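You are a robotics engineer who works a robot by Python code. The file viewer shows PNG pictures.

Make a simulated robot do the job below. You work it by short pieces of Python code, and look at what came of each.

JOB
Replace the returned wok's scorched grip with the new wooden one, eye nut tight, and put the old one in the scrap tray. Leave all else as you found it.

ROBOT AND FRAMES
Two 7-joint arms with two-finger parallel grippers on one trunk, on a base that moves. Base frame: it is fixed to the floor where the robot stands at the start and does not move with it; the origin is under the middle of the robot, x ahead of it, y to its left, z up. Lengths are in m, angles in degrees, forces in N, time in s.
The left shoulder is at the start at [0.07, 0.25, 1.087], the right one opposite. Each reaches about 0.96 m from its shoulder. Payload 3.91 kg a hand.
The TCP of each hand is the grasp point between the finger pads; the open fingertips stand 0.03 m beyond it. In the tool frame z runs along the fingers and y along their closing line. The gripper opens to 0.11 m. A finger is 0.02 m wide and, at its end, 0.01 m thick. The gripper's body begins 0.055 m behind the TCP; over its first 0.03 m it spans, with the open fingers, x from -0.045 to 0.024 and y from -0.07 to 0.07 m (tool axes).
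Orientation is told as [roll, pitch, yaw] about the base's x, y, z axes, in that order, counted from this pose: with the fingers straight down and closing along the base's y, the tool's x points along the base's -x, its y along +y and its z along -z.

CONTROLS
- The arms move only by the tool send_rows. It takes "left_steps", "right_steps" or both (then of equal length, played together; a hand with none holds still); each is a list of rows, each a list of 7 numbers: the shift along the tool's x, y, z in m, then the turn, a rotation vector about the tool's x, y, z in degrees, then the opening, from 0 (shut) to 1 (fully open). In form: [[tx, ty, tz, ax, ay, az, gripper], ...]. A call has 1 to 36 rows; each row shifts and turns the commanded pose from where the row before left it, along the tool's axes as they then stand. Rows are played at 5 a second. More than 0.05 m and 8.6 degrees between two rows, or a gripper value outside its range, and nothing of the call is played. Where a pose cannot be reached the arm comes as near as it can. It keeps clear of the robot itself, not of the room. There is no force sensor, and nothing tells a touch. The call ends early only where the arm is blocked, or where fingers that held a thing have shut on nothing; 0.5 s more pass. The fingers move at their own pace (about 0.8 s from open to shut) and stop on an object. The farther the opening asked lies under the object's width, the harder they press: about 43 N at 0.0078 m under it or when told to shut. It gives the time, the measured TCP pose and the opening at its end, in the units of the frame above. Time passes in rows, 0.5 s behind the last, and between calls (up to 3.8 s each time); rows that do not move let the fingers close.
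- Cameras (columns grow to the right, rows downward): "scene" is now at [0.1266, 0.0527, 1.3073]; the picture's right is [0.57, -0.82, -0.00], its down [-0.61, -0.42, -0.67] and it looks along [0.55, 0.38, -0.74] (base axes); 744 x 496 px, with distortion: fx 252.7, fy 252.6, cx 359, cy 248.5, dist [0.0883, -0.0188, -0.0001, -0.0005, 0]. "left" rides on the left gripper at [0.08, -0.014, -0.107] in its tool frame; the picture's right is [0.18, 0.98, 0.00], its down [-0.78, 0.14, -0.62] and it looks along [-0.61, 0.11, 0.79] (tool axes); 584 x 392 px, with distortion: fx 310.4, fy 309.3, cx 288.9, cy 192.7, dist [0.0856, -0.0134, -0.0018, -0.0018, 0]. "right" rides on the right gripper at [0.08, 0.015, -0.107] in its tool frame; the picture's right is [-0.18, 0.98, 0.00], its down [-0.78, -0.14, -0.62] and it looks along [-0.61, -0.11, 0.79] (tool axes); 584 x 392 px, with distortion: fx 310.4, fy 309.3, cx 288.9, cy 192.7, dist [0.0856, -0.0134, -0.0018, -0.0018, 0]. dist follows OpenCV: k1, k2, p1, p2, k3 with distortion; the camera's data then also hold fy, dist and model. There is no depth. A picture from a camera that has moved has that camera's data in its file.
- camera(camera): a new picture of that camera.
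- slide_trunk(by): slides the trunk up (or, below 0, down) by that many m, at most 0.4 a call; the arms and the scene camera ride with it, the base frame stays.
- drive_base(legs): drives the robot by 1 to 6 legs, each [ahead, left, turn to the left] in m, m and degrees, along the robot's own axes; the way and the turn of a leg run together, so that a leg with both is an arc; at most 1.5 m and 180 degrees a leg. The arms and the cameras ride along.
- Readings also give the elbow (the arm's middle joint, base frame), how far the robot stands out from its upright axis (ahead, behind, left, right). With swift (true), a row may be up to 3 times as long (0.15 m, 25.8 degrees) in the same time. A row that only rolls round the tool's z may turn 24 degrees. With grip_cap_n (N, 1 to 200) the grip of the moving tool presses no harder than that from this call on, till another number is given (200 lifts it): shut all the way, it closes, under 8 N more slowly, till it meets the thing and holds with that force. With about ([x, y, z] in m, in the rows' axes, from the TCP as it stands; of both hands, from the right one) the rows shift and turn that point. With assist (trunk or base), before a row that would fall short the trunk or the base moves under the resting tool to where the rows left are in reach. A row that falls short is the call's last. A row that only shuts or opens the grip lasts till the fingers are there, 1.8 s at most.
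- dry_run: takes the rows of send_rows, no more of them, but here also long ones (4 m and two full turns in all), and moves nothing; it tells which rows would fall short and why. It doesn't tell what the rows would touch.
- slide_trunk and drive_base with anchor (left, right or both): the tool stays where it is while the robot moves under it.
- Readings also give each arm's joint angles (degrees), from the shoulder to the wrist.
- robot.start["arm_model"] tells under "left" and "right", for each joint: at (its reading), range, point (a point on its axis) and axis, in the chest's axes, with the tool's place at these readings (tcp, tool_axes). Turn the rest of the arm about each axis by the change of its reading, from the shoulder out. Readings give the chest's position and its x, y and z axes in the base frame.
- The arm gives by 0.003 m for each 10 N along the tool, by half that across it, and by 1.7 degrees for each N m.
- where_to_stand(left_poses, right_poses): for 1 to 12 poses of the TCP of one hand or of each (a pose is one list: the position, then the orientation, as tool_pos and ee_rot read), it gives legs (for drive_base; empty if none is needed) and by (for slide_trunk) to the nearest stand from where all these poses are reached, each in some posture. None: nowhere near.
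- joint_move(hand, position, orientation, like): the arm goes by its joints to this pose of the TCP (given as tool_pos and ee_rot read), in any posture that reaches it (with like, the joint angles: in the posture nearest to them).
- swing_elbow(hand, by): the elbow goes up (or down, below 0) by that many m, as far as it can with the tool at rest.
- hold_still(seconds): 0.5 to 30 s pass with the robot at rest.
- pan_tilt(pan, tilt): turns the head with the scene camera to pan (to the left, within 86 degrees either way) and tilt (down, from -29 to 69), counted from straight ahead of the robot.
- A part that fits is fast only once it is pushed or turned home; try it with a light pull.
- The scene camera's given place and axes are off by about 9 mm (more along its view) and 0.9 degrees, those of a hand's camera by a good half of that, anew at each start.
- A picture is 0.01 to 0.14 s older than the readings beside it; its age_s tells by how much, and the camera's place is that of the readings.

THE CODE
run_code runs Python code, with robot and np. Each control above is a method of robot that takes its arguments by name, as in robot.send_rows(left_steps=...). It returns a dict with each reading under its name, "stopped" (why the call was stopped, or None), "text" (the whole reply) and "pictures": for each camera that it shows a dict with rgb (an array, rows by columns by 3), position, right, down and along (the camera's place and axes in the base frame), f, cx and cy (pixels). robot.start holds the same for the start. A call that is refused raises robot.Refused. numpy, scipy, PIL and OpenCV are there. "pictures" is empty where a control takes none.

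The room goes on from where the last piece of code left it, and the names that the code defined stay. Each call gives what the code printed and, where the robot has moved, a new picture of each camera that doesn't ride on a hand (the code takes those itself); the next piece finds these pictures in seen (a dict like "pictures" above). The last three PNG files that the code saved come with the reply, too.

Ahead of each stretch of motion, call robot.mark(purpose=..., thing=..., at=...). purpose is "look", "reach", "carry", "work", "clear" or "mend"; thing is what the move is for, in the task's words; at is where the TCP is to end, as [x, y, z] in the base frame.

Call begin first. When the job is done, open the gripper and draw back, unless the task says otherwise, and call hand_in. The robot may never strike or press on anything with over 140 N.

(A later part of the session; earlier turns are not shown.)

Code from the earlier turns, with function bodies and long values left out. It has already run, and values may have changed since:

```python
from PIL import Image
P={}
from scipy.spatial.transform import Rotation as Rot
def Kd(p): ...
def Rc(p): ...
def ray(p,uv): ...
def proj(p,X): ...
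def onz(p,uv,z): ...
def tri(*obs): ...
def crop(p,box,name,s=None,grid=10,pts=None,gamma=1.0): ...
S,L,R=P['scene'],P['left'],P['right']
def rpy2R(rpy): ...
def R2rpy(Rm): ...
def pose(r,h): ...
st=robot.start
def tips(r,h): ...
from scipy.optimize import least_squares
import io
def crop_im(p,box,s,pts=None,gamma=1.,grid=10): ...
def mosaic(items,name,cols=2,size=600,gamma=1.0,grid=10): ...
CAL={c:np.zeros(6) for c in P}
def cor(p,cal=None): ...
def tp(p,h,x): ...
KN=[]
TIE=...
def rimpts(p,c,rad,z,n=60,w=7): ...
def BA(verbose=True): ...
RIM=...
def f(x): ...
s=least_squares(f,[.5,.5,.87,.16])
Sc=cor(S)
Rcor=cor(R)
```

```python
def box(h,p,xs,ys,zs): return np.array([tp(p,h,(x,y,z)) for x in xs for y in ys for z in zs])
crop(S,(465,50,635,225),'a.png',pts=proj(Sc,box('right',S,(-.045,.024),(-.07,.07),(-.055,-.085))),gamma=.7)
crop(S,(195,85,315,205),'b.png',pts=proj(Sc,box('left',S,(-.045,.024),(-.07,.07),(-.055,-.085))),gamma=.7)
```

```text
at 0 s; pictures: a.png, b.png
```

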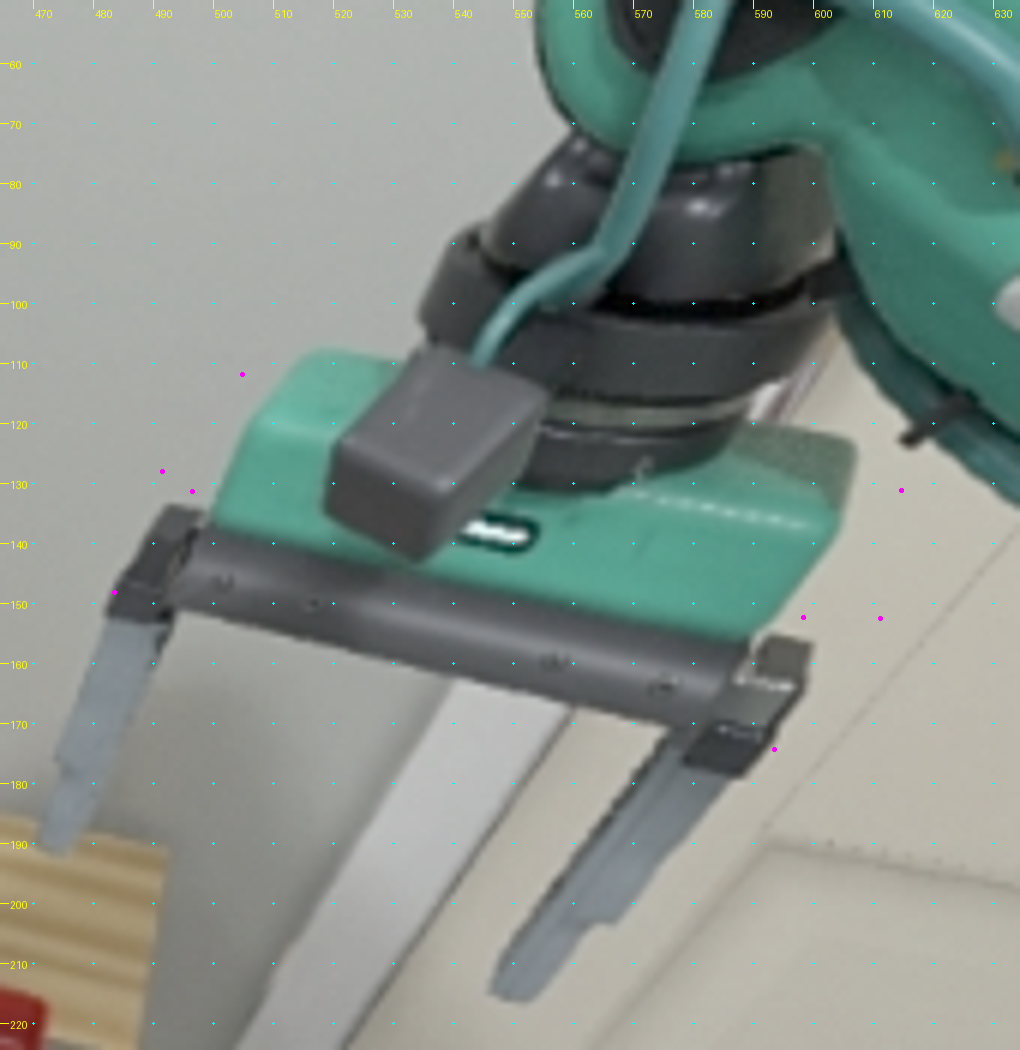

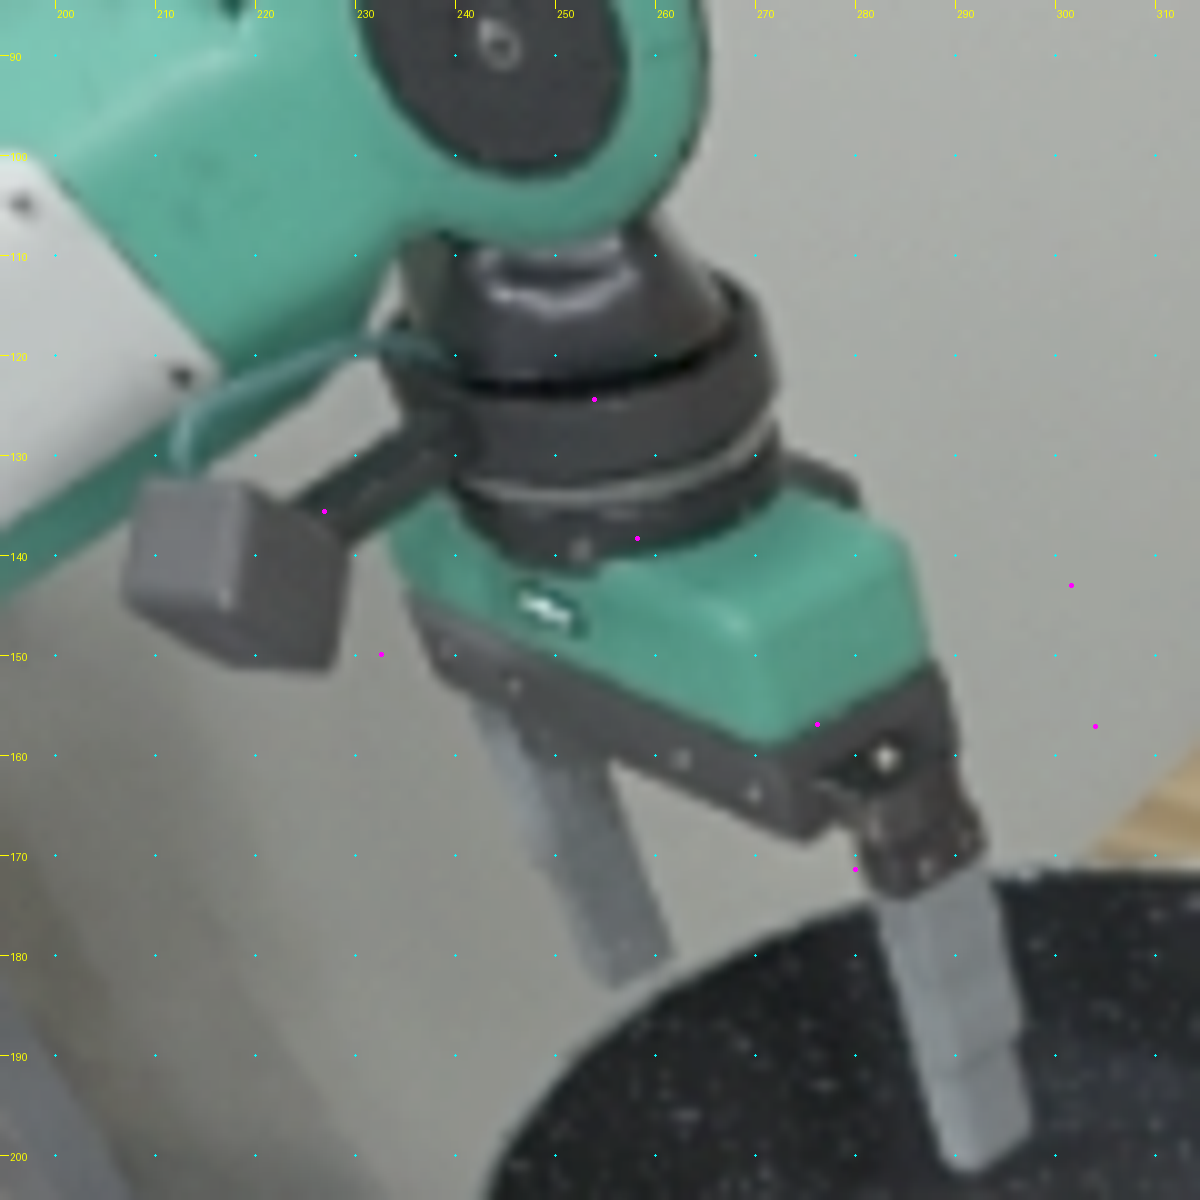

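```python
from scipy.spatial.transform import Slerp
UP=np.array([0,0,1.])
def unit(v): v=np.array(v,float); return v/np.linalg.norm(v)
def frame(z,x):
    z=unit(z); x=np.array(x,float); x=unit(x-z*(x@z)); return np.stack([x,np.cross(z,x),z],1)
def Rz(d): return Rot.from_euler('z',d,degrees=True).as_matrix()
CMD={h:[pose(st,h)[0],rpy2R([0,0,0]),1.0] for h in('left','right')}
LAST=st
def dense(h,wps,vl,va,blend):
    # waypoints (p,R,g) -> densely sampled, corner-rounded path in nominal row units
    ps=[CMD[h][0]];Rs=[CMD[h][1]];gs=[CMD[h][2]];T=[0]
    for w in wps:
        p=ps[-1] if w[0] is None else np.array(w[0],float); Rm=Rs[-1] if w[1] is None else w[1]; g=gs[-1] if w[2] is None else w[2]
        v=w[3] if len(w)>3 else vl
        a=np.degrees(Rot.from_matrix(Rs[-1].T@Rm).magnitude())
        T.append(T[-1]+max(np.linalg.norm(p-ps[-1])/v,a/va,.3)); ps.append(p);Rs.append(Rm);gs.append(g)
    T=np.array(T);ps=np.array(ps);sl=Slerp(T,Rot.from_matrix(Rs))
    def at(t):
        w=min(blend,t,T[-1]-t); ts=np.clip(t+np.linspace(-w,w,9),0,T[-1])
        return np.array([np.interp(ts,T,ps[:,i]).mean() for i in range(3)]), sl(ts).mean().as_matrix(), float(np.interp(t,T,gs))
    return T[-1],at
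def prof(n):
    v=np.ones(n)
    if n>=5: v[0]=v[-1]=.4; v[1]=v[-2]=.8
    elif n>=3: v[0]=v[-1]=.6
    return np.cumsum(v)/v.sum()
def torows(h,seq):
    p,Rm,g=CMD[h]; rows=[]
    for q,Q,gg in seq:
        rows.append([float(x) for x in (*(Rm.T@(q-p)),*Rot.from_matrix(Rm.T@Q).as_rotvec(degrees=True),gg)]); p,Rm=q,Q
    return rows
def plan(vl=.035,va=8.2,blend=1.0,**hands):
    D={h:dense(h,w,vl,va,blend) for h,w in hands.items()}
    Tm=max(d[0] for d in D.values()); n=int(np.ceil(Tm+1.6)) if Tm>2 else int(np.ceil(Tm))
    return {h:[d[1](min(u,1)*d[0]) for u in prof(n)] for h,d in D.items()}
def report(r,hands=('left','right')):
    print('t',r['time_s'],'stopped',r['stopped'],'chest',r['chest position'])
    for h in hands:
        p,Rm=pose(r,h)
        print(h,p,r[h+'_ee_rot'],'w',r[h+'_width'],'err mm',((p-CMD[h][0])*1000).round(1),'deg(tool)',Rot.from_matrix(CMD[h][1].T@Rm).as_rotvec(degrees=True).round(2),'J',r[h+'_joint angles'],'elb',r[h+'_elbow'])
def play(seqs,quiet=False,**kw):
    global LAST
    n=len(next(iter(seqs.values())))
    for i in range(0,n,36):
        r=robot.send_rows(**{h+'_steps':torows(h,s[i:i+36]) for h,s in seqs.items()},**kw)
        for h,s in seqs.items(): CMD[h]=list(s[i:i+36][-1])
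        LAST=r
        if r['stopped']: print(r['text']); report(r); raise RuntimeError('stopped')
    if not quiet: report(r)
    return r
def dry(seqs):
    n=len(next(iter(seqs.values()))); k=int(np.ceil(n/35))
    r=robot.dry_run(**{h+'_steps':torows(h,s[::-1][::k][::-1]) for h,s in seqs.items()}); print(n,r['text'])
PIC={}
def snap(c,name):
    r=robot.camera(camera=c); p=r['pictures'][c]; p['cam']=c; p['r']={k:v for k,v in (r if 'left_tool_pos' in r else LAST).items() if k!='pictures'}
    p['cmd']={h:list(CMD[h]) for h in CMD}; PIC[name]=p; return p
def save(p,name,s=2,gamma=.85):
    rgb=(255*(p['rgb']/255.)**gamma).astype(np.uint8); im=Image.fromarray(rgb); im.resize((im.width*s,im.height*s),Image.BICUBIC).save(name)
C0=np.array([.512,.518,.853]); sd=unit([.201,-.98,0])
def ax(s,u=0,t=0): return C0+sd*s+UP*u+np.cross(UP,sd)*t
def Rax(rho): return frame(-sd,UP)@Rz(rho)
phi=np.radians(33); RL=frame(np.sin(phi)*sd-np.cos(phi)*UP,-sd)
pl=plan(left=[(ax(.183)-RL[:,2]*.095,RL,.55)],right=[(ax(.44,.03),Rax(0),.4)])
dry(pl)
keep=dict(CMD)
dry({'right':pl['right'][::2]+[(ax(.40),Rax(90),.4),(ax(.377),Rax(100),.4),(ax(.377),Rax(0),.4),(ax(.377),Rax(-100),.4),(ax(.377),Rax(0),.4),(ax(.52),Rax(0),.4)]})
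```

```text
16 every row is in reach
14 every row is in reach
at 0 s; pictures: scene
```

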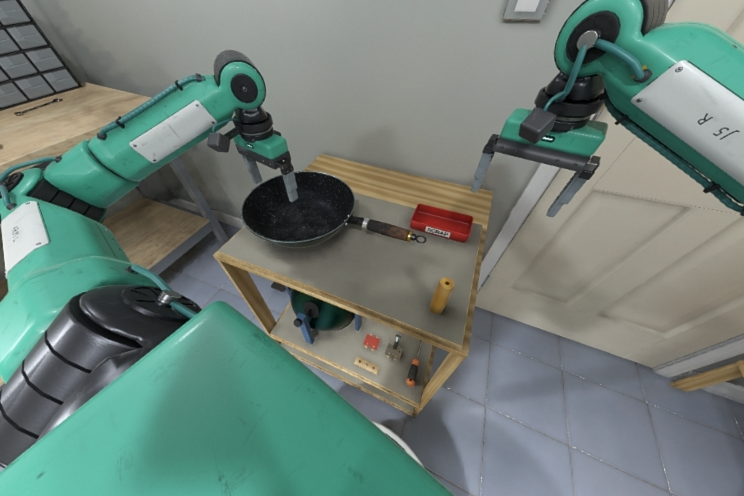

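```python
robot.mark(purpose='reach',thing="eye nut (right hand) and the wok's stem (left hand)",at=[float(x) for x in ax(.377)])
r=play(pl)
for c in ('left','right','scene'):
    p=snap(c,c[0]+'1')
    if c!='scene': save(p,c+'.png')
print(p['r'].keys())
```

```text
t 4.5 stopped None chest [0.0028, 0.0021, 1.0861]
left [0.5377 0.3897 0.9335] [0.0, -33.1, -78.3] w 0.0618 err mm [-0.7  0.3  0.8] deg(tool) [-0.06 -0.1  -0.09] J [34.6, 61.9, -15.5, 104.4, 98.3, -95.2, -48.6] elb [0.1932, 0.6005, 0.939]
right [0.5996 0.0853 0.8842] [-87.9, 89.9, -166.4] w 0.0431 err mm [-0.8 -1.7  1.2] deg(tool) [-0.09 -0.    0.1 ] J [49.9, 18.2, -56.4, 79.7, -46.6, 55.1, -80.2] elb [0.3704, -0.3586, 0.8455]
dict_keys(['stopped', 'text', 'time_s', 'left_tool_pos', 'left_ee_rot', 'left_width', 'left_joint angles', 'left_elbow', 'right_tool_pos', 'right_ee_rot', 'right_width', 'right_joint angles', 'right_elbow', "left joints allow a turn about the tool's z of", "right joints allow a turn about the tool's z of", 'trunk travel left (down, up)', 'robot x, y, heading', 'stands out', 'chest position', 'chest axes', 'head pan, tilt'])
at 5 s; pictures: scene, left.png, right.png
```

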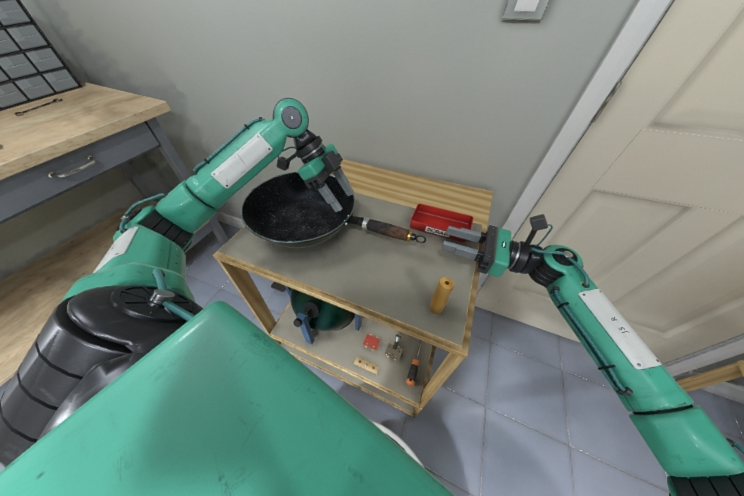

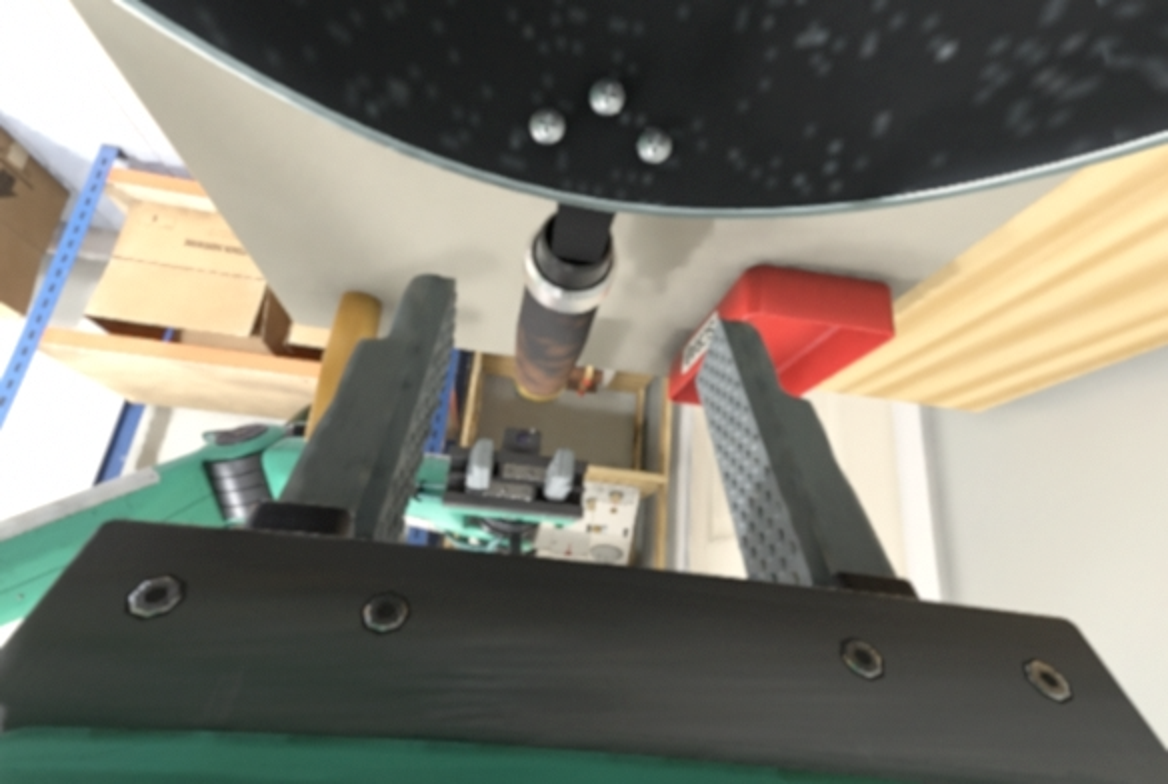

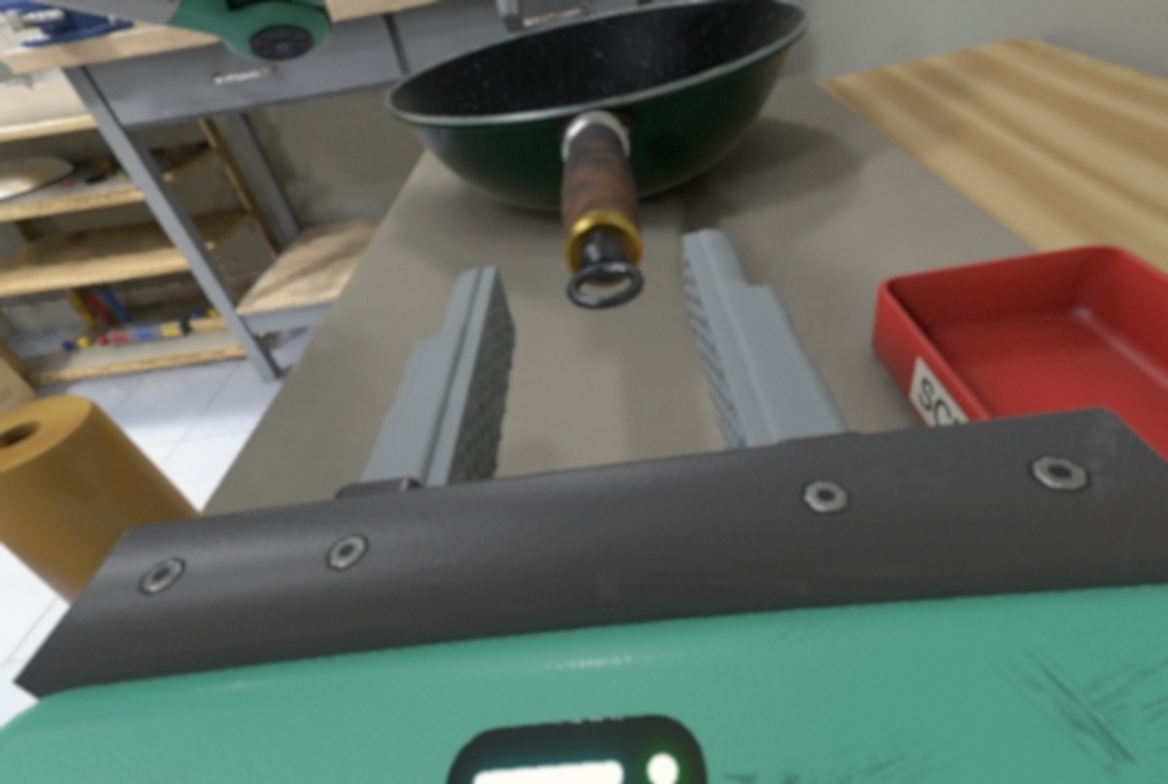

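```python
L1,R1,S1=PIC['l1'],PIC['r1'],PIC['s1']
print(L1['r']["right joints allow a turn about the tool's z of"])
crop(L1,(195,30,385,260),'a.png',gamma=.7)
crop(R1,(225,40,375,190),'b.png',gamma=.7)
mosaic([(S1,(315,175,375,235)),(S1,(400,210,460,270))],'c.png',gamma=.7)
```

```text
[310.0, -100.0]
at 5 s; pictures: a.png, b.png, c.png
```

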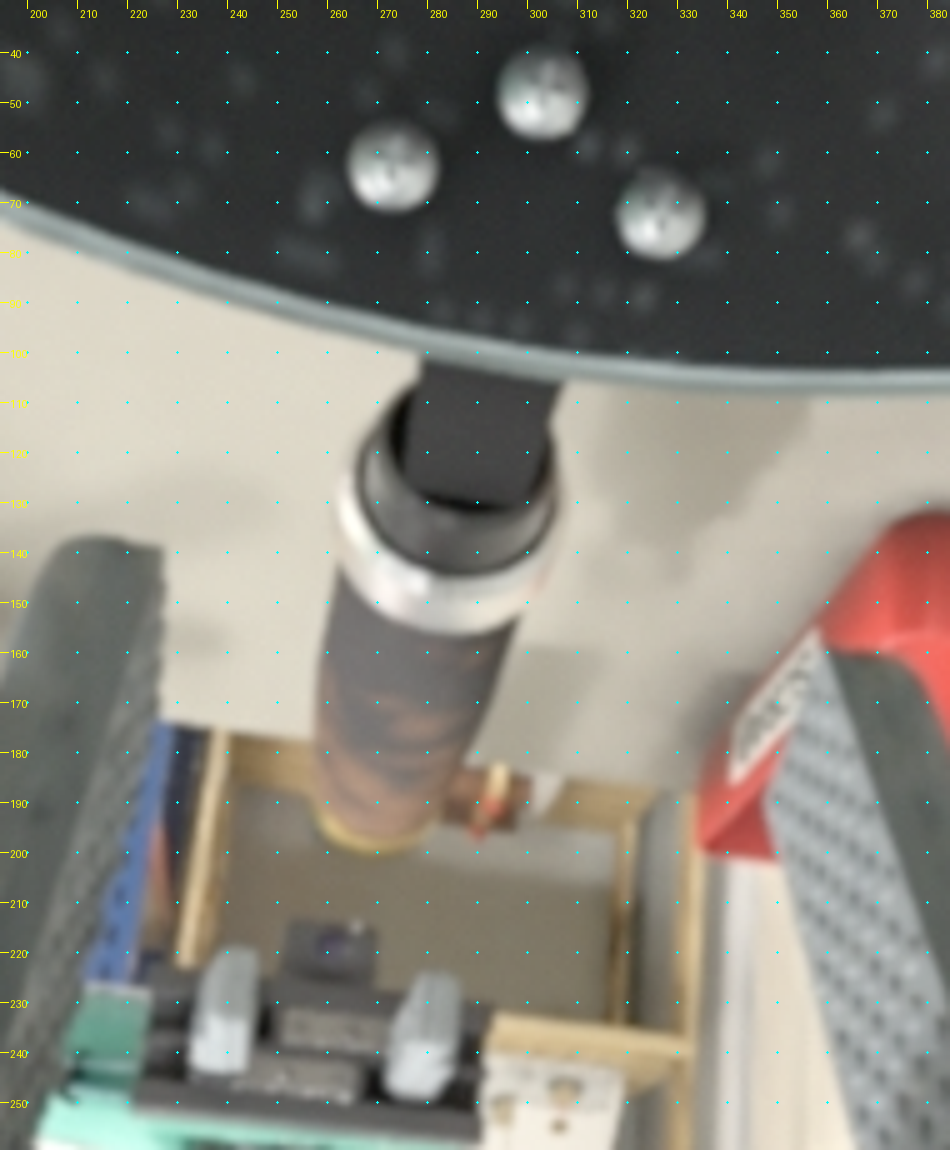

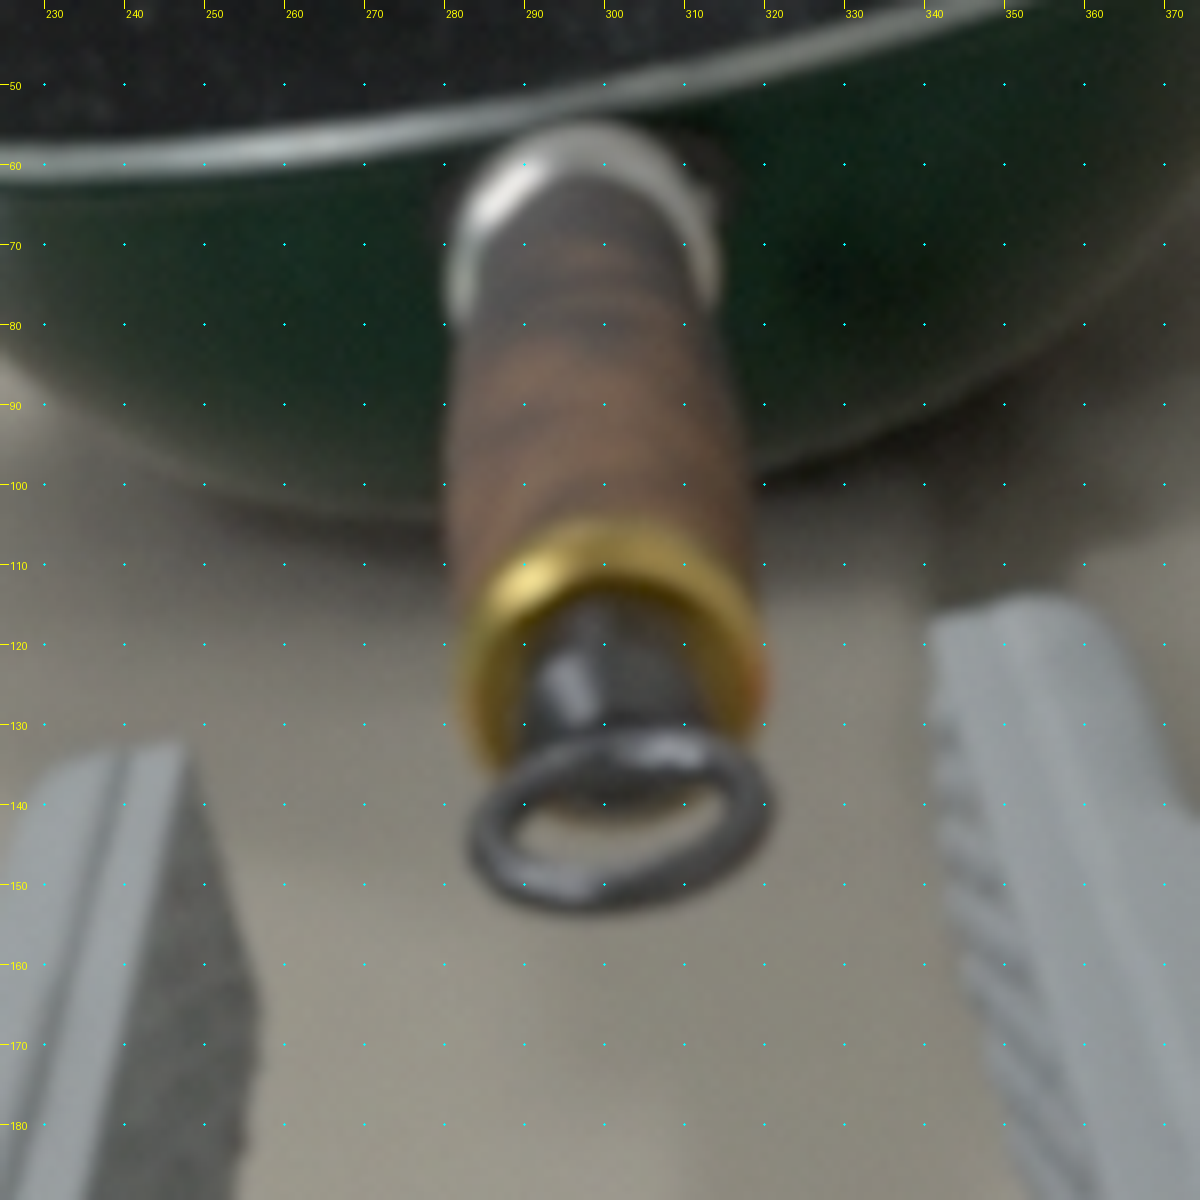

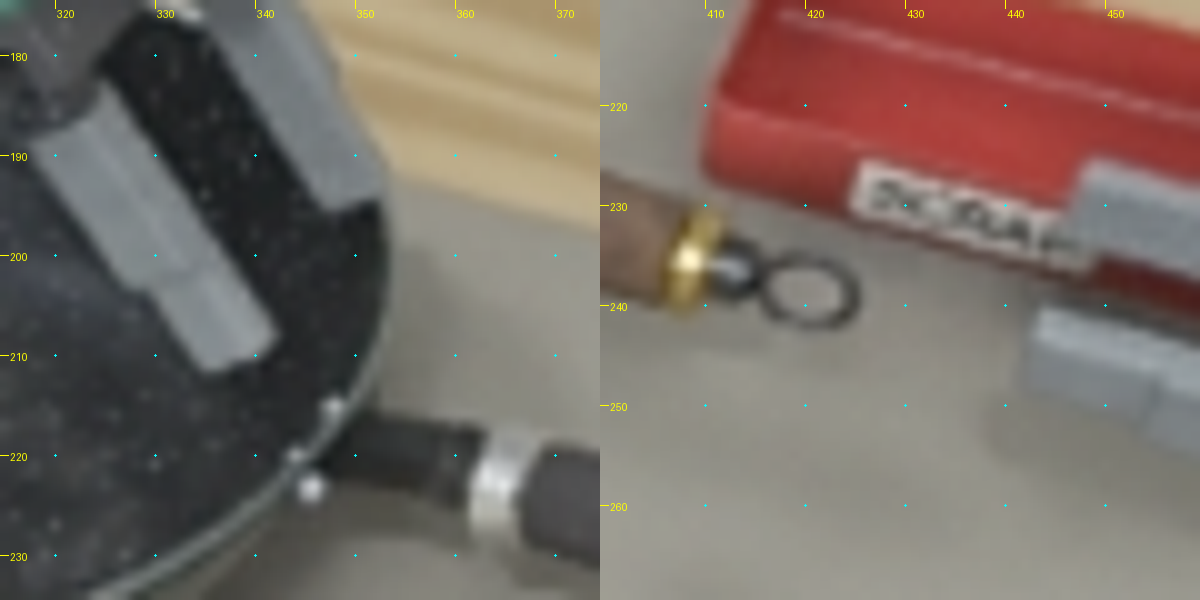

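```python
for x,uv in [((.01,-.022,.03),(247.7,131.8)),((-.01,-.022,.03),(257.3,166)),((.01,.022,.03),(341,116.8))]: KN.append((R1,tp(R1,'right',x),uv,1))
for x,uv in [((.01,-.0303,.03),(227.3,139)),((.01,.0303,.03),(359.5,159.5)),((-.01,.0303,.03),(347,191))]: KN.append((L1,tp(L1,'left',x),uv,1))
TIE['eye'].append((R1,(302,141.8),1))
TIE['cap']+=[(R1,(301.2,123.8),1),(L1,(269.7,187.7),1)]
TIE['fer']+=[(R1,(297.3,72.5),1),(L1,(283.8,132),1)]
TIE['rv1']=[(L1,(273.2,63),1.5),(S1,(345.5,223.2),.7)]
TIE['rv3']=[(L1,(326.7,72.5),1.5),(S1,(348,215),.7)]
TIE['hole']=[(S,(446.7,282.7),.5),(R1,(8,217),2)]
X=BA()
mosaic([(R1,(430,110,570,250)),(R1,(0,180,120,300)),(L1,(325,120,455,250)),(L1,(130,130,230,230))],'a.png',gamma=.8)
```

```text
scene [  5.1182  -0.0896 -15.0634] [-0.2052  0.3866 -0.1003]
left [-2.3964 -9.1173  6.007 ] [-0.3928  0.1456  0.4039]
right [-4.9272  1.6137  7.9932] [-0.2511  0.334  -0.3702]
kn l [-0.2 -1.5] | kn l [-0.6 -0.5] | kn l [ 0.7 -0.6] | kn l [-0.1 -0.6] | kn r [-0.3 -2.3] | kn r [ 0.4 -0.7] | kn r [-0.6 -1.6] | kn r [-1.4 -1.2] | kn s [-0.1  0. ] | kn s [-0.4 -0.1] | kn s [-0.1 -0.1] | kn s [-0.2  0. ] | kn s [ 0.  -0.3] | kn s [0.3 0.9] | kn s [0.5 0.6] | kn s [ 0.3 -0.1] | kn s [-0.   0.3] | kn r [0.9 7.7] | kn r [1.2 7.8] | kn r [1.2 8. ] | kn l [3.9 2.7] | kn l [-2.   1.3] | kn l [-1.4  1.7] | eye s [ 1.2 -0.3] | eye r [1.  0.2] | eye r [-0.6  1.4] | cap s [ 0.5 -0.4] | cap r [ 1.4 -1.7] | cap r [0.  0.5] | cap l [0.3 0.3] | fer s [ 0.2 -0. ] | fer l [ 2.  -0.1] | fer r [-0.9  0.4] | fer l [0.3 0.5] | bc s [0.2 0.1] | bc r [ 0.1 -0. ] | labTR s [0.4 0.4] | labTR r [0.5 0.1] | labBR s [-0.3 -0.3] | labBR r [-0.4 -0.1] | labTL s [-0.1  0.3] | labTL l [-0.   0.3] | labBL s [-0.   0.1] | labBL l [-0.   0.1] | rv1 l [0.5 0.6] | rv1 s [-0.7  0.8] | rv3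 l [0.5 0.6] | rv3 s [-0.6  0.8] | hole s [-0.5 -0.8] | hole r [-1.1  2.8]
eye [0.5829 0.1656 0.8589]
cap [0.5772 0.1973 0.8568]
fer [0.5516 0.3164 0.8559]
bc [0.8229 0.0632 0.7765]
labTR [0.7026 0.1225 0.8099]
labBR [0.7037 0.1231 0.7858]
labTL [0.6929 0.1942 0.8039]
labBL [0.6925 0.1929 0.7818]
rv1 [0.5267 0.3667 0.8453]
rv3 [0.5545 0.3779 0.8496]
hole [0.4711 0.0642 0.885 ]
at 5 s; pictures: a.png
```

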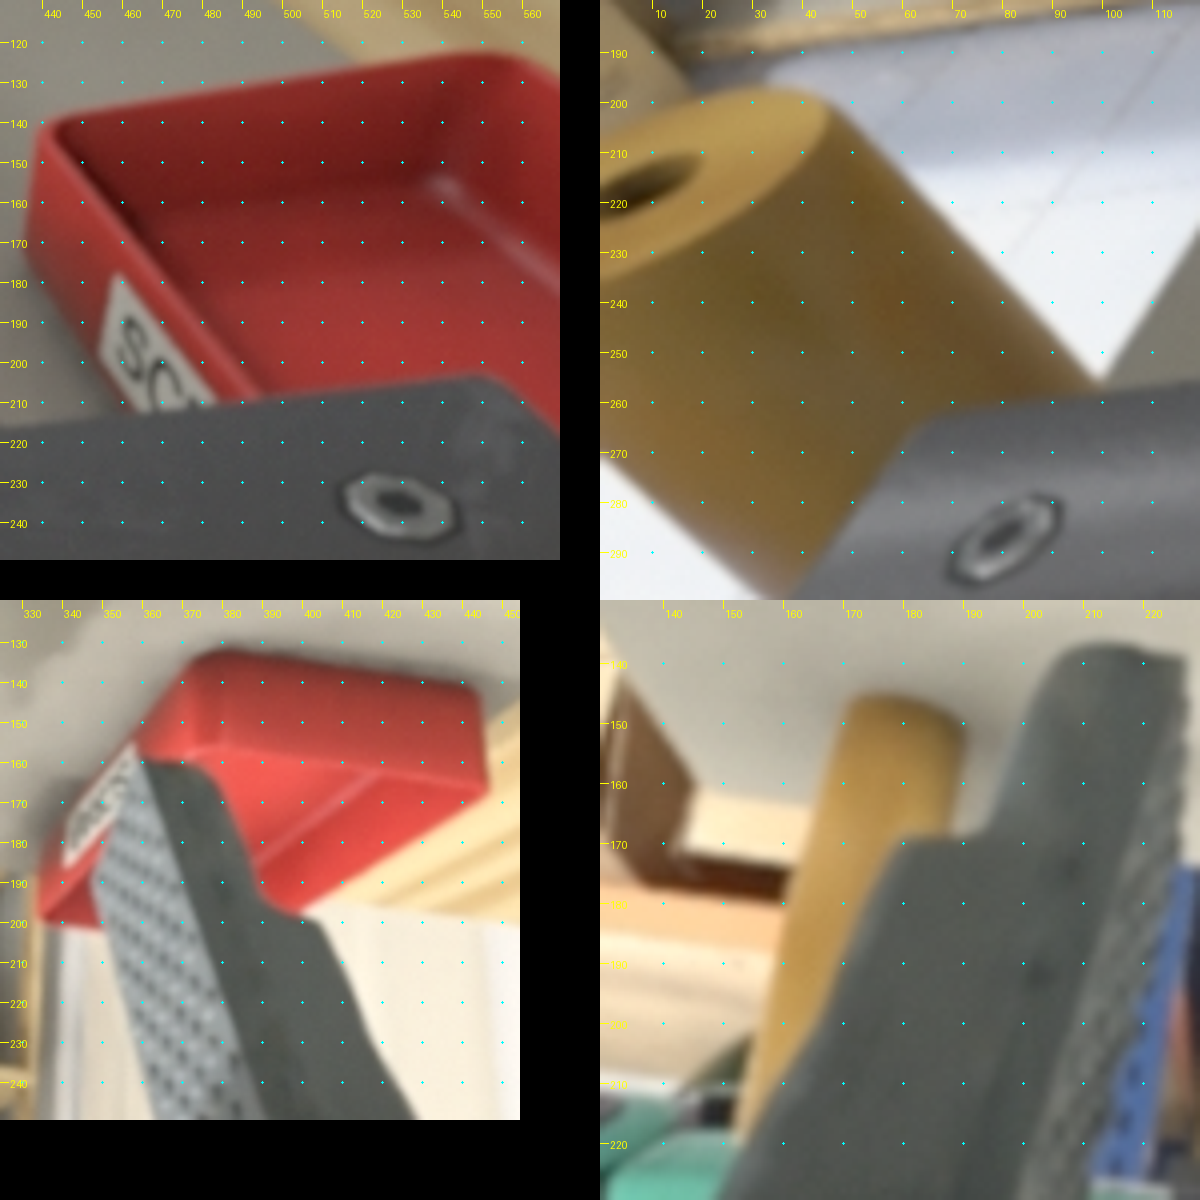

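```python
for p in (L,L1,R,R1):
    a,b=pose(p['r'],p['cam']); print(p['cam'],b.T@(p['position']-a),Rot.from_matrix(b.T@Rc(p)).as_rotvec(degrees=True),p['r'][p['cam']+'_tool_pos'],p['r'][p['cam']+'_ee_rot'],p['r'][p['cam']+'_width'])
print(S['position'],S1['position'],S['along'],S1['along'],S1['r']['robot x, y, heading'],S1['r']['chest axes'])
im=(R['rgb']*.5+R1['rgb']*.5).astype(np.uint8); crop({'rgb':im},(100,80,480,300),'a.png',grid=20)
im=(L['rgb']*.5+L1['rgb']*.5).astype(np.uint8); crop({'rgb':im},(100,80,480,300),'b.png',grid=20)
```

```text
left [ 0.0793 -0.0135 -0.1081] [-31.5334 -26.4523  76.4778] [0.4295, 0.4964, 0.9887] [0.0, 0.2, -0.1] 0.11
left [ 0.0813 -0.0139 -0.1077] [-31.4913 -26.5212  76.5558] [0.5377, 0.3897, 0.9335] [0.0, -33.1, -78.3] 0.0618
right [ 0.0796  0.0144 -0.1106] [-27.7803 -33.0047  96.1753] [0.5761, 0.0319, 1.0677] [-0.2, 0.1, 0.0] 0.1101
right [ 0.0824  0.0146 -0.1065] [-27.7189 -33.1081  96.1859] [0.5996, 0.0853, 0.8842] [-87.9, 89.9, -166.4] 0.0431
[0.1266 0.0527 1.3073] [0.1267 0.052  1.3069] [ 0.552   0.3844 -0.74  ] [ 0.552   0.3848 -0.7398] [-0.0033, -0.0042, -0.1] [[1.0, 0.0, -0.0035], [0.0, 1.0, -0.0013], [0.0035, 0.0013, 1.0]]
at 5 s; pictures: a.png, b.png
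```

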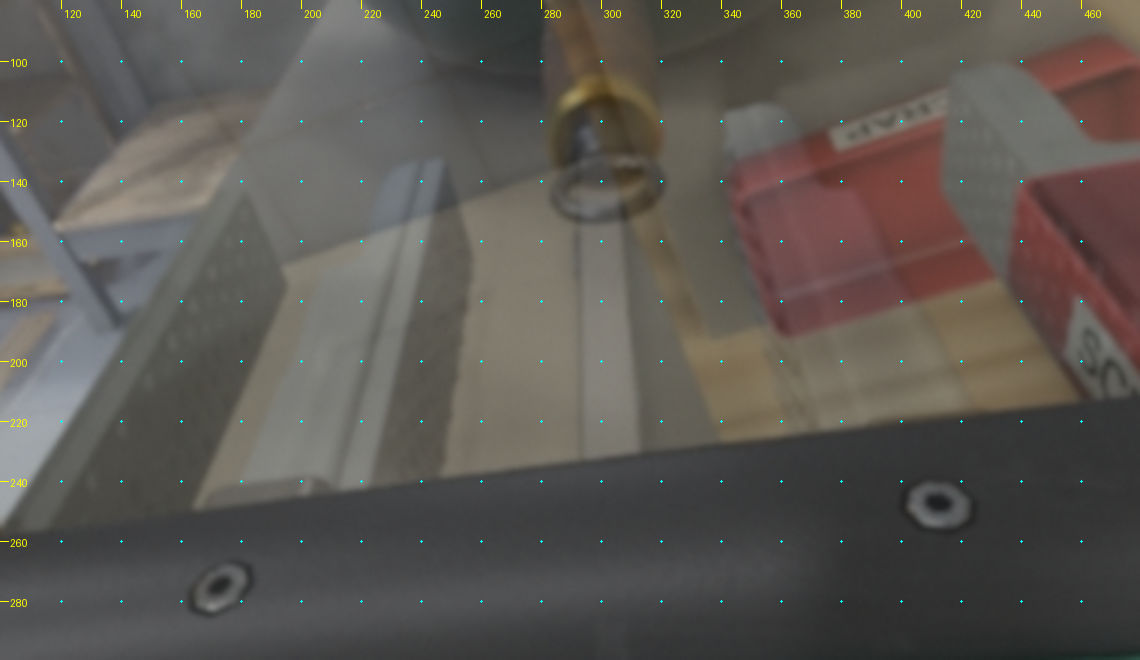

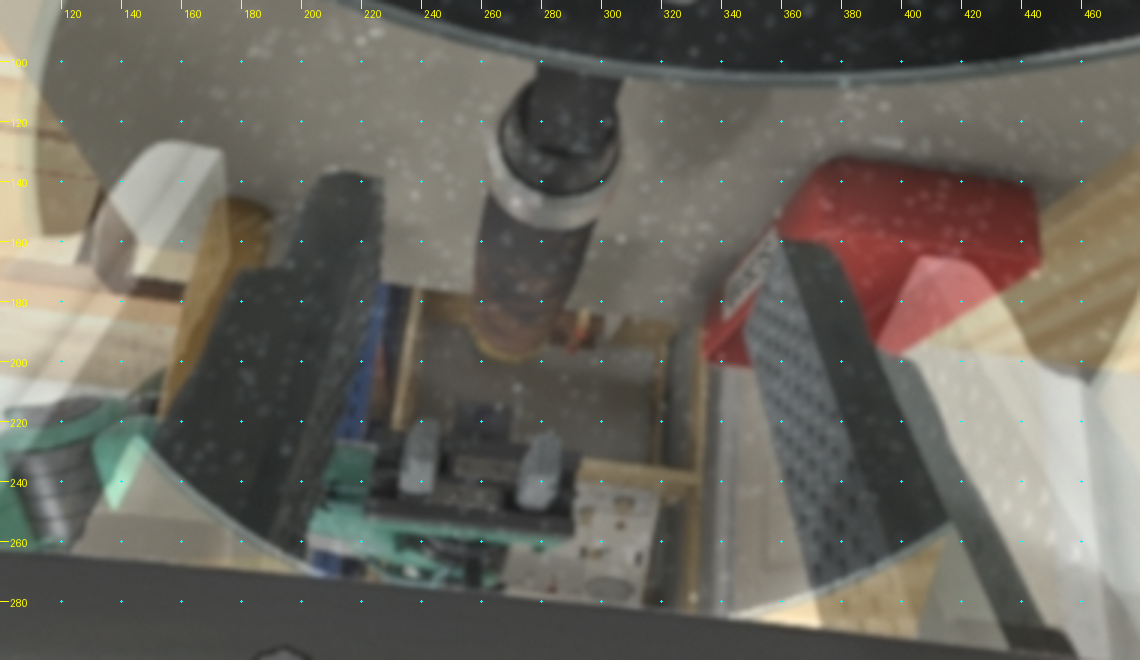

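```python
def proj(p,X):
    X=np.atleast_2d(np.array(X,float)); M=p['M'] if 'M' in p else Rc(p)
    Xc=(X-p['position'])@M; x=Xc[:,0]/Xc[:,2]; y=Xc[:,1]/Xc[:,2]; k1,k2,p1,p2,k3=p['dist']; r2=x*x+y*y; g=1+k1*r2+k2*r2*r2
    return np.stack([p['f']*(x*g+2*p1*x*y+p2*(r2+2*x*x))+p['cx'],p['fy']*(y*g+p1*(r2+2*y*y)+2*p2*x*y)+p['cy']],1)
MOUNT={'left':(np.array([.08,-.014,-.107]),Rot.from_rotvec([-31.51,-26.49,76.52],degrees=True).as_matrix()),
       'right':(np.array([.08,.015,-.107]),Rot.from_rotvec([-27.75,-33.06,96.18],degrees=True).as_matrix())}
CAL['bias']=np.zeros(3); PERT={}
def key(p,h): return (h,tuple(p['r'][h+'_tool_pos']))
def tpose(p,h,cal=None,pert=None):
    a,b=pose(p['r'],h); e=(PERT if pert is None else pert).get(key(p,h),np.zeros(6))
    if h=='left': a=a+(cal or CAL)['bias']
    return a+e[:3], b@Rot.from_rotvec(e[3:]).as_matrix()
def cor(p,cal=None,pert=None):
    c=p['cam']; e=(cal or CAL)[c]
    if c=='scene': o,M=np.array(p['position']),Rc(p)
    else:
        a,b=tpose(p,c,cal,pert); o=a+b@MOUNT[c][0]; M=b@MOUNT[c][1]
    q=dict(p); q['position']=o+M@e[:3]; q['M']=M@Rot.from_rotvec(e[3:]).as_matrix()
    q['right'],q['down'],q['along']=q['M'].T; return q
def tp(p,h,x,cal=None,pert=None):
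    a,b=tpose(p,h,cal,pert); return a+np.array(x,float)@b.T
KN=[]
for x,uv in [((.01,-.055,.03),(173.7,129.3)),((-.01,-.055,.03),(176.5,165.5)),((.01,.055,.03),(406,164.5)),((-.01,.055,.03),(391,196))]: KN.append((L,'left',x,uv,.7))
for x,uv in [((.01,-.055,.03),(181.3,142.5)),((-.01,-.055,.03),(195.6,174.5)),((.01,.055,.03),(416,104)),((-.01,.055,.03),(413,143))]: KN.append((R,'right',x,uv,.7))
for x,uv in [((.01,.055,.03),(255.5,183.8)),((-.01,.055,.03),(262.3,180.2)),((.01,-.055,.03),(288.7,200.5)),((.01,-.065,.03),(292,202)),((-.01,-.065,.03),(298,198))]: KN.append((S,'left',x,uv,.7))
for x,uv in [((.01,.055,.03),(476.3,192.3)),((.01,.065,.03),(470.5,190.8)),((.01,-.055,.03),(545.5,215.2)),((.01,-.065,.03),(553,217))]: KN.append((S,'right',x,uv,.7))
for x,uv in [((.01,-.022,.03),(247.7,131.8)),((-.01,-.022,.03),(257.3,166)),((.01,.022,.03),(341,116.8))]: KN.append((R1,'right',x,uv,1))
for x,uv in [((.01,-.0313,.03),(227.3,139)),((.01,.0313,.03),(359.5,159.5)),((-.01,.0313,.03),(347,191))]: KN.append((L1,'left',x,uv,1.5))
TIE['labTL'].append((R1,(459,177.5),1)); TIE['labBL'].append((R1,(454.3,197),1)); TIE['labTR'].append((L1,(340.5,187),1)); TIE['labBR'].append((L1,(341,175.5),1))
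def BA(verbose=True):
    names=list(TIE); cams=['scene','left','right']
    keys=sorted({key(o[0],o[0]['cam']) for n in names for o in TIE[n] if o[0]['cam']!='scene'}|{key(k[0],k[1]) for k in KN})
    X0=[tri(*[(cor(o[0]),o[1]) for o in TIE[n]])[0] for n in names]
    x0=np.concatenate([CAL[c] for c in cams]+[CAL['bias']]+[PERT.get(k,np.zeros(6)) for k in keys]+X0); o=21+6*len(keys)
    def un(x):
        cal={c:x[6*i:6*i+6] for i,c in enumerate(cams)}; cal['bias']=x[18:21]
        return cal,{k:x[21+6*i:27+6*i] for i,k in enumerate(keys)},{n:x[o+3*i:o+3+3*i] for i,n in enumerate(names)}
    def f(x,lab=None):
        cal,pert,Xs=un(x); res=[]; cache={}
        def C(p):
            if id(p) not in cache: cache[id(p)]=cor(p,cal,pert)
            return cache[id(p)]
        for c in cams:
            k=1 if c=='scene' else .7
            res+=list(cal[c][:3]/(np.array([.006,.006,.011])*k))+list(cal[c][3:]/np.radians(.6*k))
        res+=list(cal['bias']/.002)
        for k in keys: res+=list(pert[k][:3]/.0007)+list(pert[k][3:]/np.radians(.1))
        for p,h,xx,uv,s in KN:
            e=proj(C(p),tp(p,h,xx,cal,pert))[0]-uv; res+=list(e/s)
            if lab is not None: lab.append(('kn',p['cam'],e.round(1)))
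        for n in names:
            for p,uv,s in TIE[n]:
                e=proj(C(p),Xs[n])[0]-uv; res+=list(e/s)
                if lab is not None: lab.append((n,p['cam'],e.round(1)))
        return np.array(res)
    s=least_squares(f,x0,x_scale=.01,loss='soft_l1',f_scale=2)
    cal,pert,Xs=un(s.x); CAL.update(cal); PERT.update(pert)
    for c in cams: print(c,CAL[c][:3]*1000,np.degrees(CAL[c][3:]))
    print('bias',CAL['bias']*1000)
    lab=[];f(s.x,lab)
    if verbose: print(' | '.join(f'{a} {b[0]} {c}' for a,b,c in lab if np.abs(c).max()>.8))
    for n in Xs: print(n,Xs[n])
    return Xs
X=BA()
def f(x): return [np.linalg.norm(onz(cor(p),uv,x[2])[:2]-x[:2])-x[3] for p,uv in RIM]
RIM+=[(L1,uv) for uv in [(200,72.5),(240,88),(280,98.5),(320,104.5),(360,106)]]+[(R1,uv) for uv in [(230,60),(260,57.7),(290,53.3),(320,47.3),(340,42.3)]]
s=least_squares(f,[.5,.5,.87,.16],loss='soft_l1',f_scale=.001);print('rim',s.x,(s.fun*1000).round(1))
```

```text
scene [  8.0069  -2.6071 -14.2892] [-0.5473  0.192  -0.0755]
left [-1.1508 -7.207   5.1998] [-0.0261 -0.1038  0.354 ]
right [-5.0354  3.8549  5.969 ] [-0.0759  0.1933 -0.3106]
bias [ 0.8786 -0.3034 -1.7622]
kn r [0.5 0.9] | kn l [ 0.6 -1.3] | kn l [-0.5 -1.6] | fer l [1.8 1. ]
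eye [0.5828 0.1664 0.8552]
cap [0.5773 0.1965 0.8542]
fer [0.5526 0.3146 0.8541]
bc [0.824  0.0628 0.7722]
labTR [0.7038 0.1228 0.8043]
labBR [0.7028 0.1227 0.7848]
labTL [0.6901 0.1929 0.8024]
labBL [0.6893 0.1929 0.7826]
rv1 [0.528  0.3655 0.8442]
rv3 [0.5558 0.3769 0.8487]
hole [0.4712 0.062  0.8831]
rim [0.5124 0.5175 0.8611 0.1578] [-2.1 -3.3 -0.9  0.2  0.3  2.3  3.8  4.4  2.9 -0.7 -1.3 -1.9 -1.6 -1.6
 -1.5 -0.3  0.1  0.4  0.5  0.4  0.  -1.1  0.3  1.3  1.  -2.2 -2.1 -2.5
 -1.2 -0.1  0.   0.4  0.2  0.2 -0.5  0.5  1.4  1.4  1.  -0.1  2.3 -0.3
 -0.9  0.8  2.6]
at 5 s; pictures: none, as the robot has not moved
```

```python
sd=unit([np.sin(np.radians(11.5)),-np.cos(np.radians(11.5)),0]); td=np.cross(UP,sd)
C0=np.array([.5772,.1965,.8545])-sd*.3275; print(C0)
def stu(Xw): d=np.array(Xw)-C0; return np.array([d@sd,d@td,d[2]])
def onplane(p,uv,P0,n):
    o,v=ray(cor(p),uv); return o+v*((P0-o)@n)/(v@n)
for n in ('eye','cap','fer','hole'): print(n,stu(X[n]))
def circ(s,r,n=36): return np.array([ax(s,r*np.cos(a),r*np.sin(a)) for a in np.linspace(0,2*np.pi,n,endpoint=False)])
for z in (.858,.862):
    print([stu(onz(cor(L1),uv,z)) for uv in [(278.7,101),(275,124),(307.5,106),(301,128)]])
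M=np.vstack([circ(.189,.0125),circ(.201,.015),circ(.213,.015),circ(.324,.0135),circ(.331,.0135),circ(.345,.008)])
mosaic([(L1,(245,90,325,170),proj(cor(L1),M)),(L,(30,150,110,230),proj(cor(L),M)),(R1,(250,50,350,160),proj(cor(R1),M)),(R,(420,0,500,80),proj(cor(R),M))],'a.png',gamma=.7)
crop(S1,(335,200,435,255),'b.png',pts=proj(cor(S1),M),gamma=.7)
```

```text
[0.5119 0.5174 0.8545]
eye [ 0.3582 -0.0005  0.0007]
cap [ 0.3275  0.0001 -0.0003]
fer [ 0.2069 -0.0006 -0.0004]
hole [ 0.4381 -0.1306  0.0286]
[array([ 0.1658, -0.0085,  0.0035]), array([ 0.1916, -0.008 ,  0.0035]), array([0.1658, 0.0089, 0.0035]), array([0.1913, 0.0097, 0.0035])]
[array([ 0.1601, -0.0088,  0.0075]), array([ 0.185 , -0.0083,  0.0075]), array([0.1601, 0.008 , 0.0075]), array([0.1847, 0.0088, 0.0075])]
at 5 s; pictures: a.png, b.png
```

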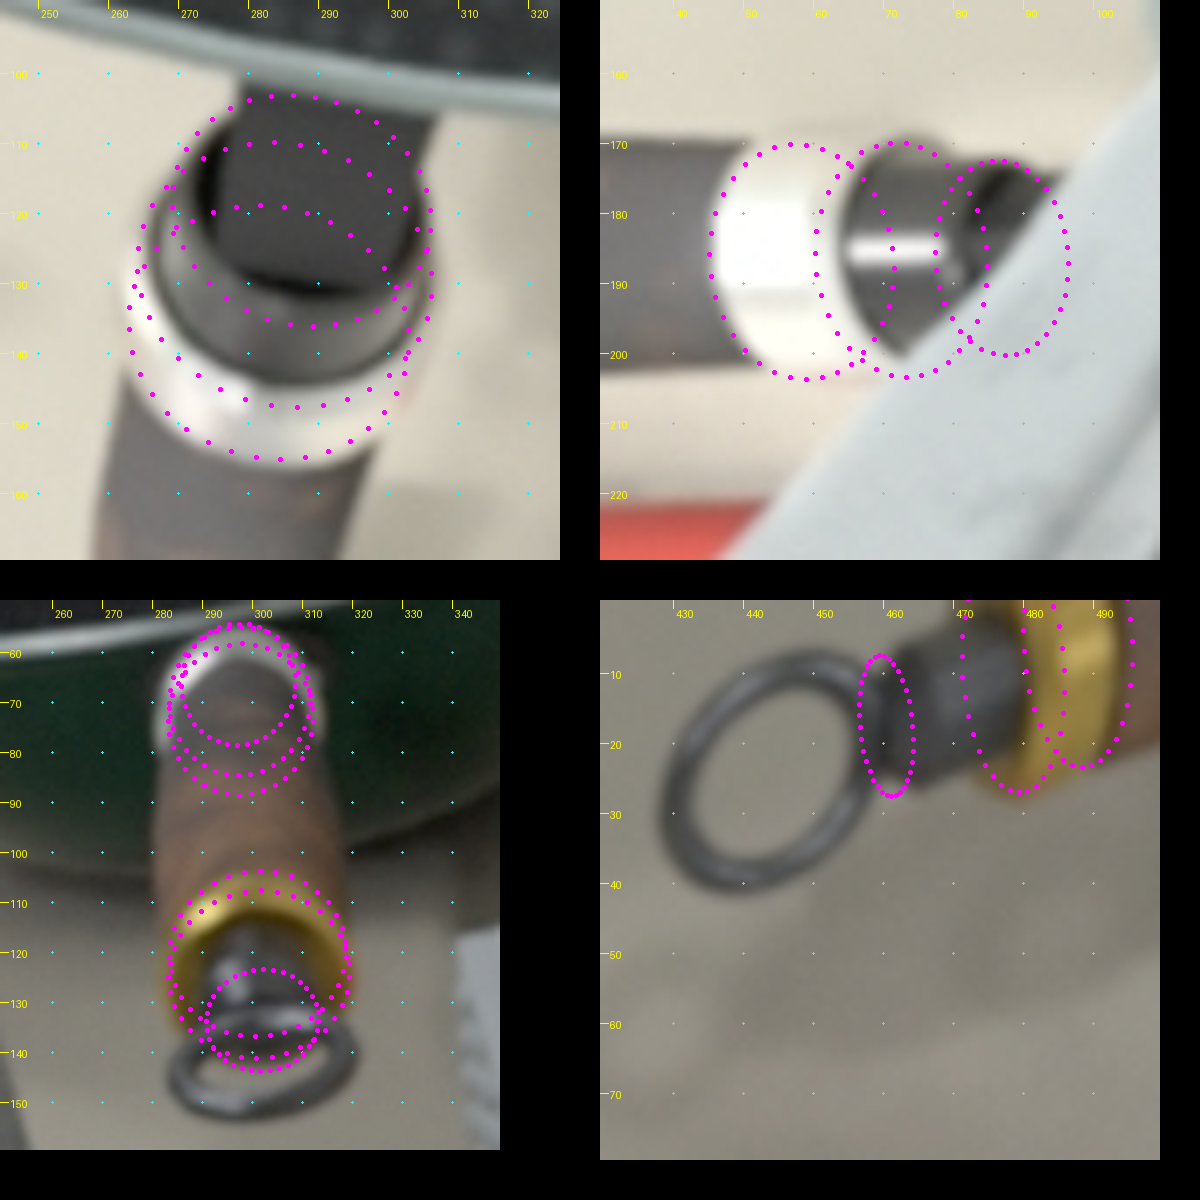

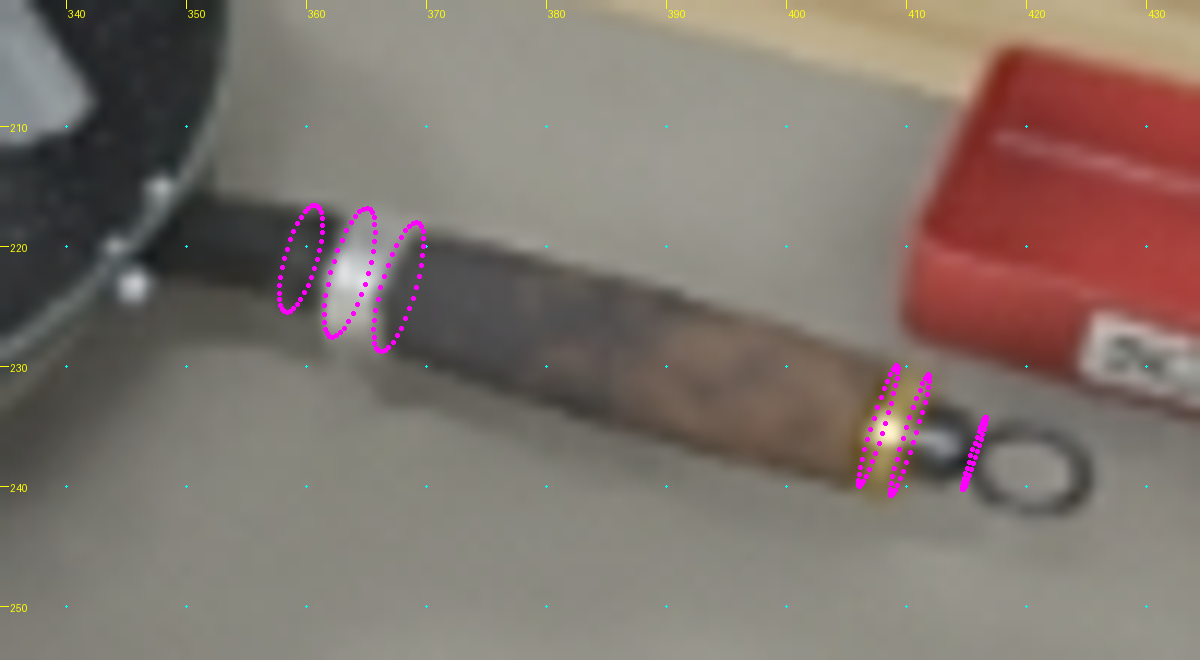

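```python
def fl(v): return [round(float(x),4) for x in v]
RL=frame(np.sin(phi)*sd-np.cos(phi)*UP,-sd)
pL=ax(.1865,-.0075)-RL[:,2]*.03-CAL['bias']
robot.mark(purpose='reach',thing="the wok's stem (left hand) and the eye nut (right hand)",at=fl(pL))
r=play(plan(vl=.02,left=[(pL,RL,.42)],right=[(ax(.415),Rax(90),.36)]))
L2,R2,S2=snap('left','l2'),snap('right','r2'),snap('scene','s2')
M=np.vstack([circ(.185,.0125),circ(.198,.016),circ(.212,.016),circ(.324,.0135),circ(.331,.0135),circ(.345,.008)])
def ring(s,ang,r=.0115,n=24): 
    e=np.cos(np.radians(ang))*td-np.sin(np.radians(ang))*UP
    return np.array([ax(s)+r*(np.cos(a)*sd+np.sin(a)*e) for a in np.linspace(0,2*np.pi,n,endpoint=False)])
crop(L2,(170,80,400,300),'a.png',pts=proj(cor(L2),M),gamma=.7,grid=20)
crop(R2,(200,0,400,200),'b.png',pts=proj(cor(R2),np.vstack([M,ring(.3582,0)])),gamma=.7)
crop(S2,(300,170,540,300),'c.png',gamma=.7)
```

```text
t 7.7 stopped None chest [0.003, 0.002, 1.0858]
left [0.5448 0.3507 0.8757] [0.0, -33.1, -78.3] w 0.0458 err mm [-0.2 -0.3  1.8] deg(tool) [-0.11 -0.1  -0.17] J [31.1, 57.9, -19.1, 106.0, 92.4, -89.9, -47.9] elb [0.2018, 0.5837, 0.9107]
right [0.5938 0.1093 0.8573] [-89.9, -0.1, -168.4] w 0.0401 err mm [-0.8 -1.5  2.8] deg(tool) [-0.1 -0.1  0.1] J [59.0, 19.8, -75.6, 77.0, -25.4, 47.3, -5.2] elb [0.4006, -0.3679, 0.8921]
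at 8 s; pictures: scene, a.png, b.png, c.png
```

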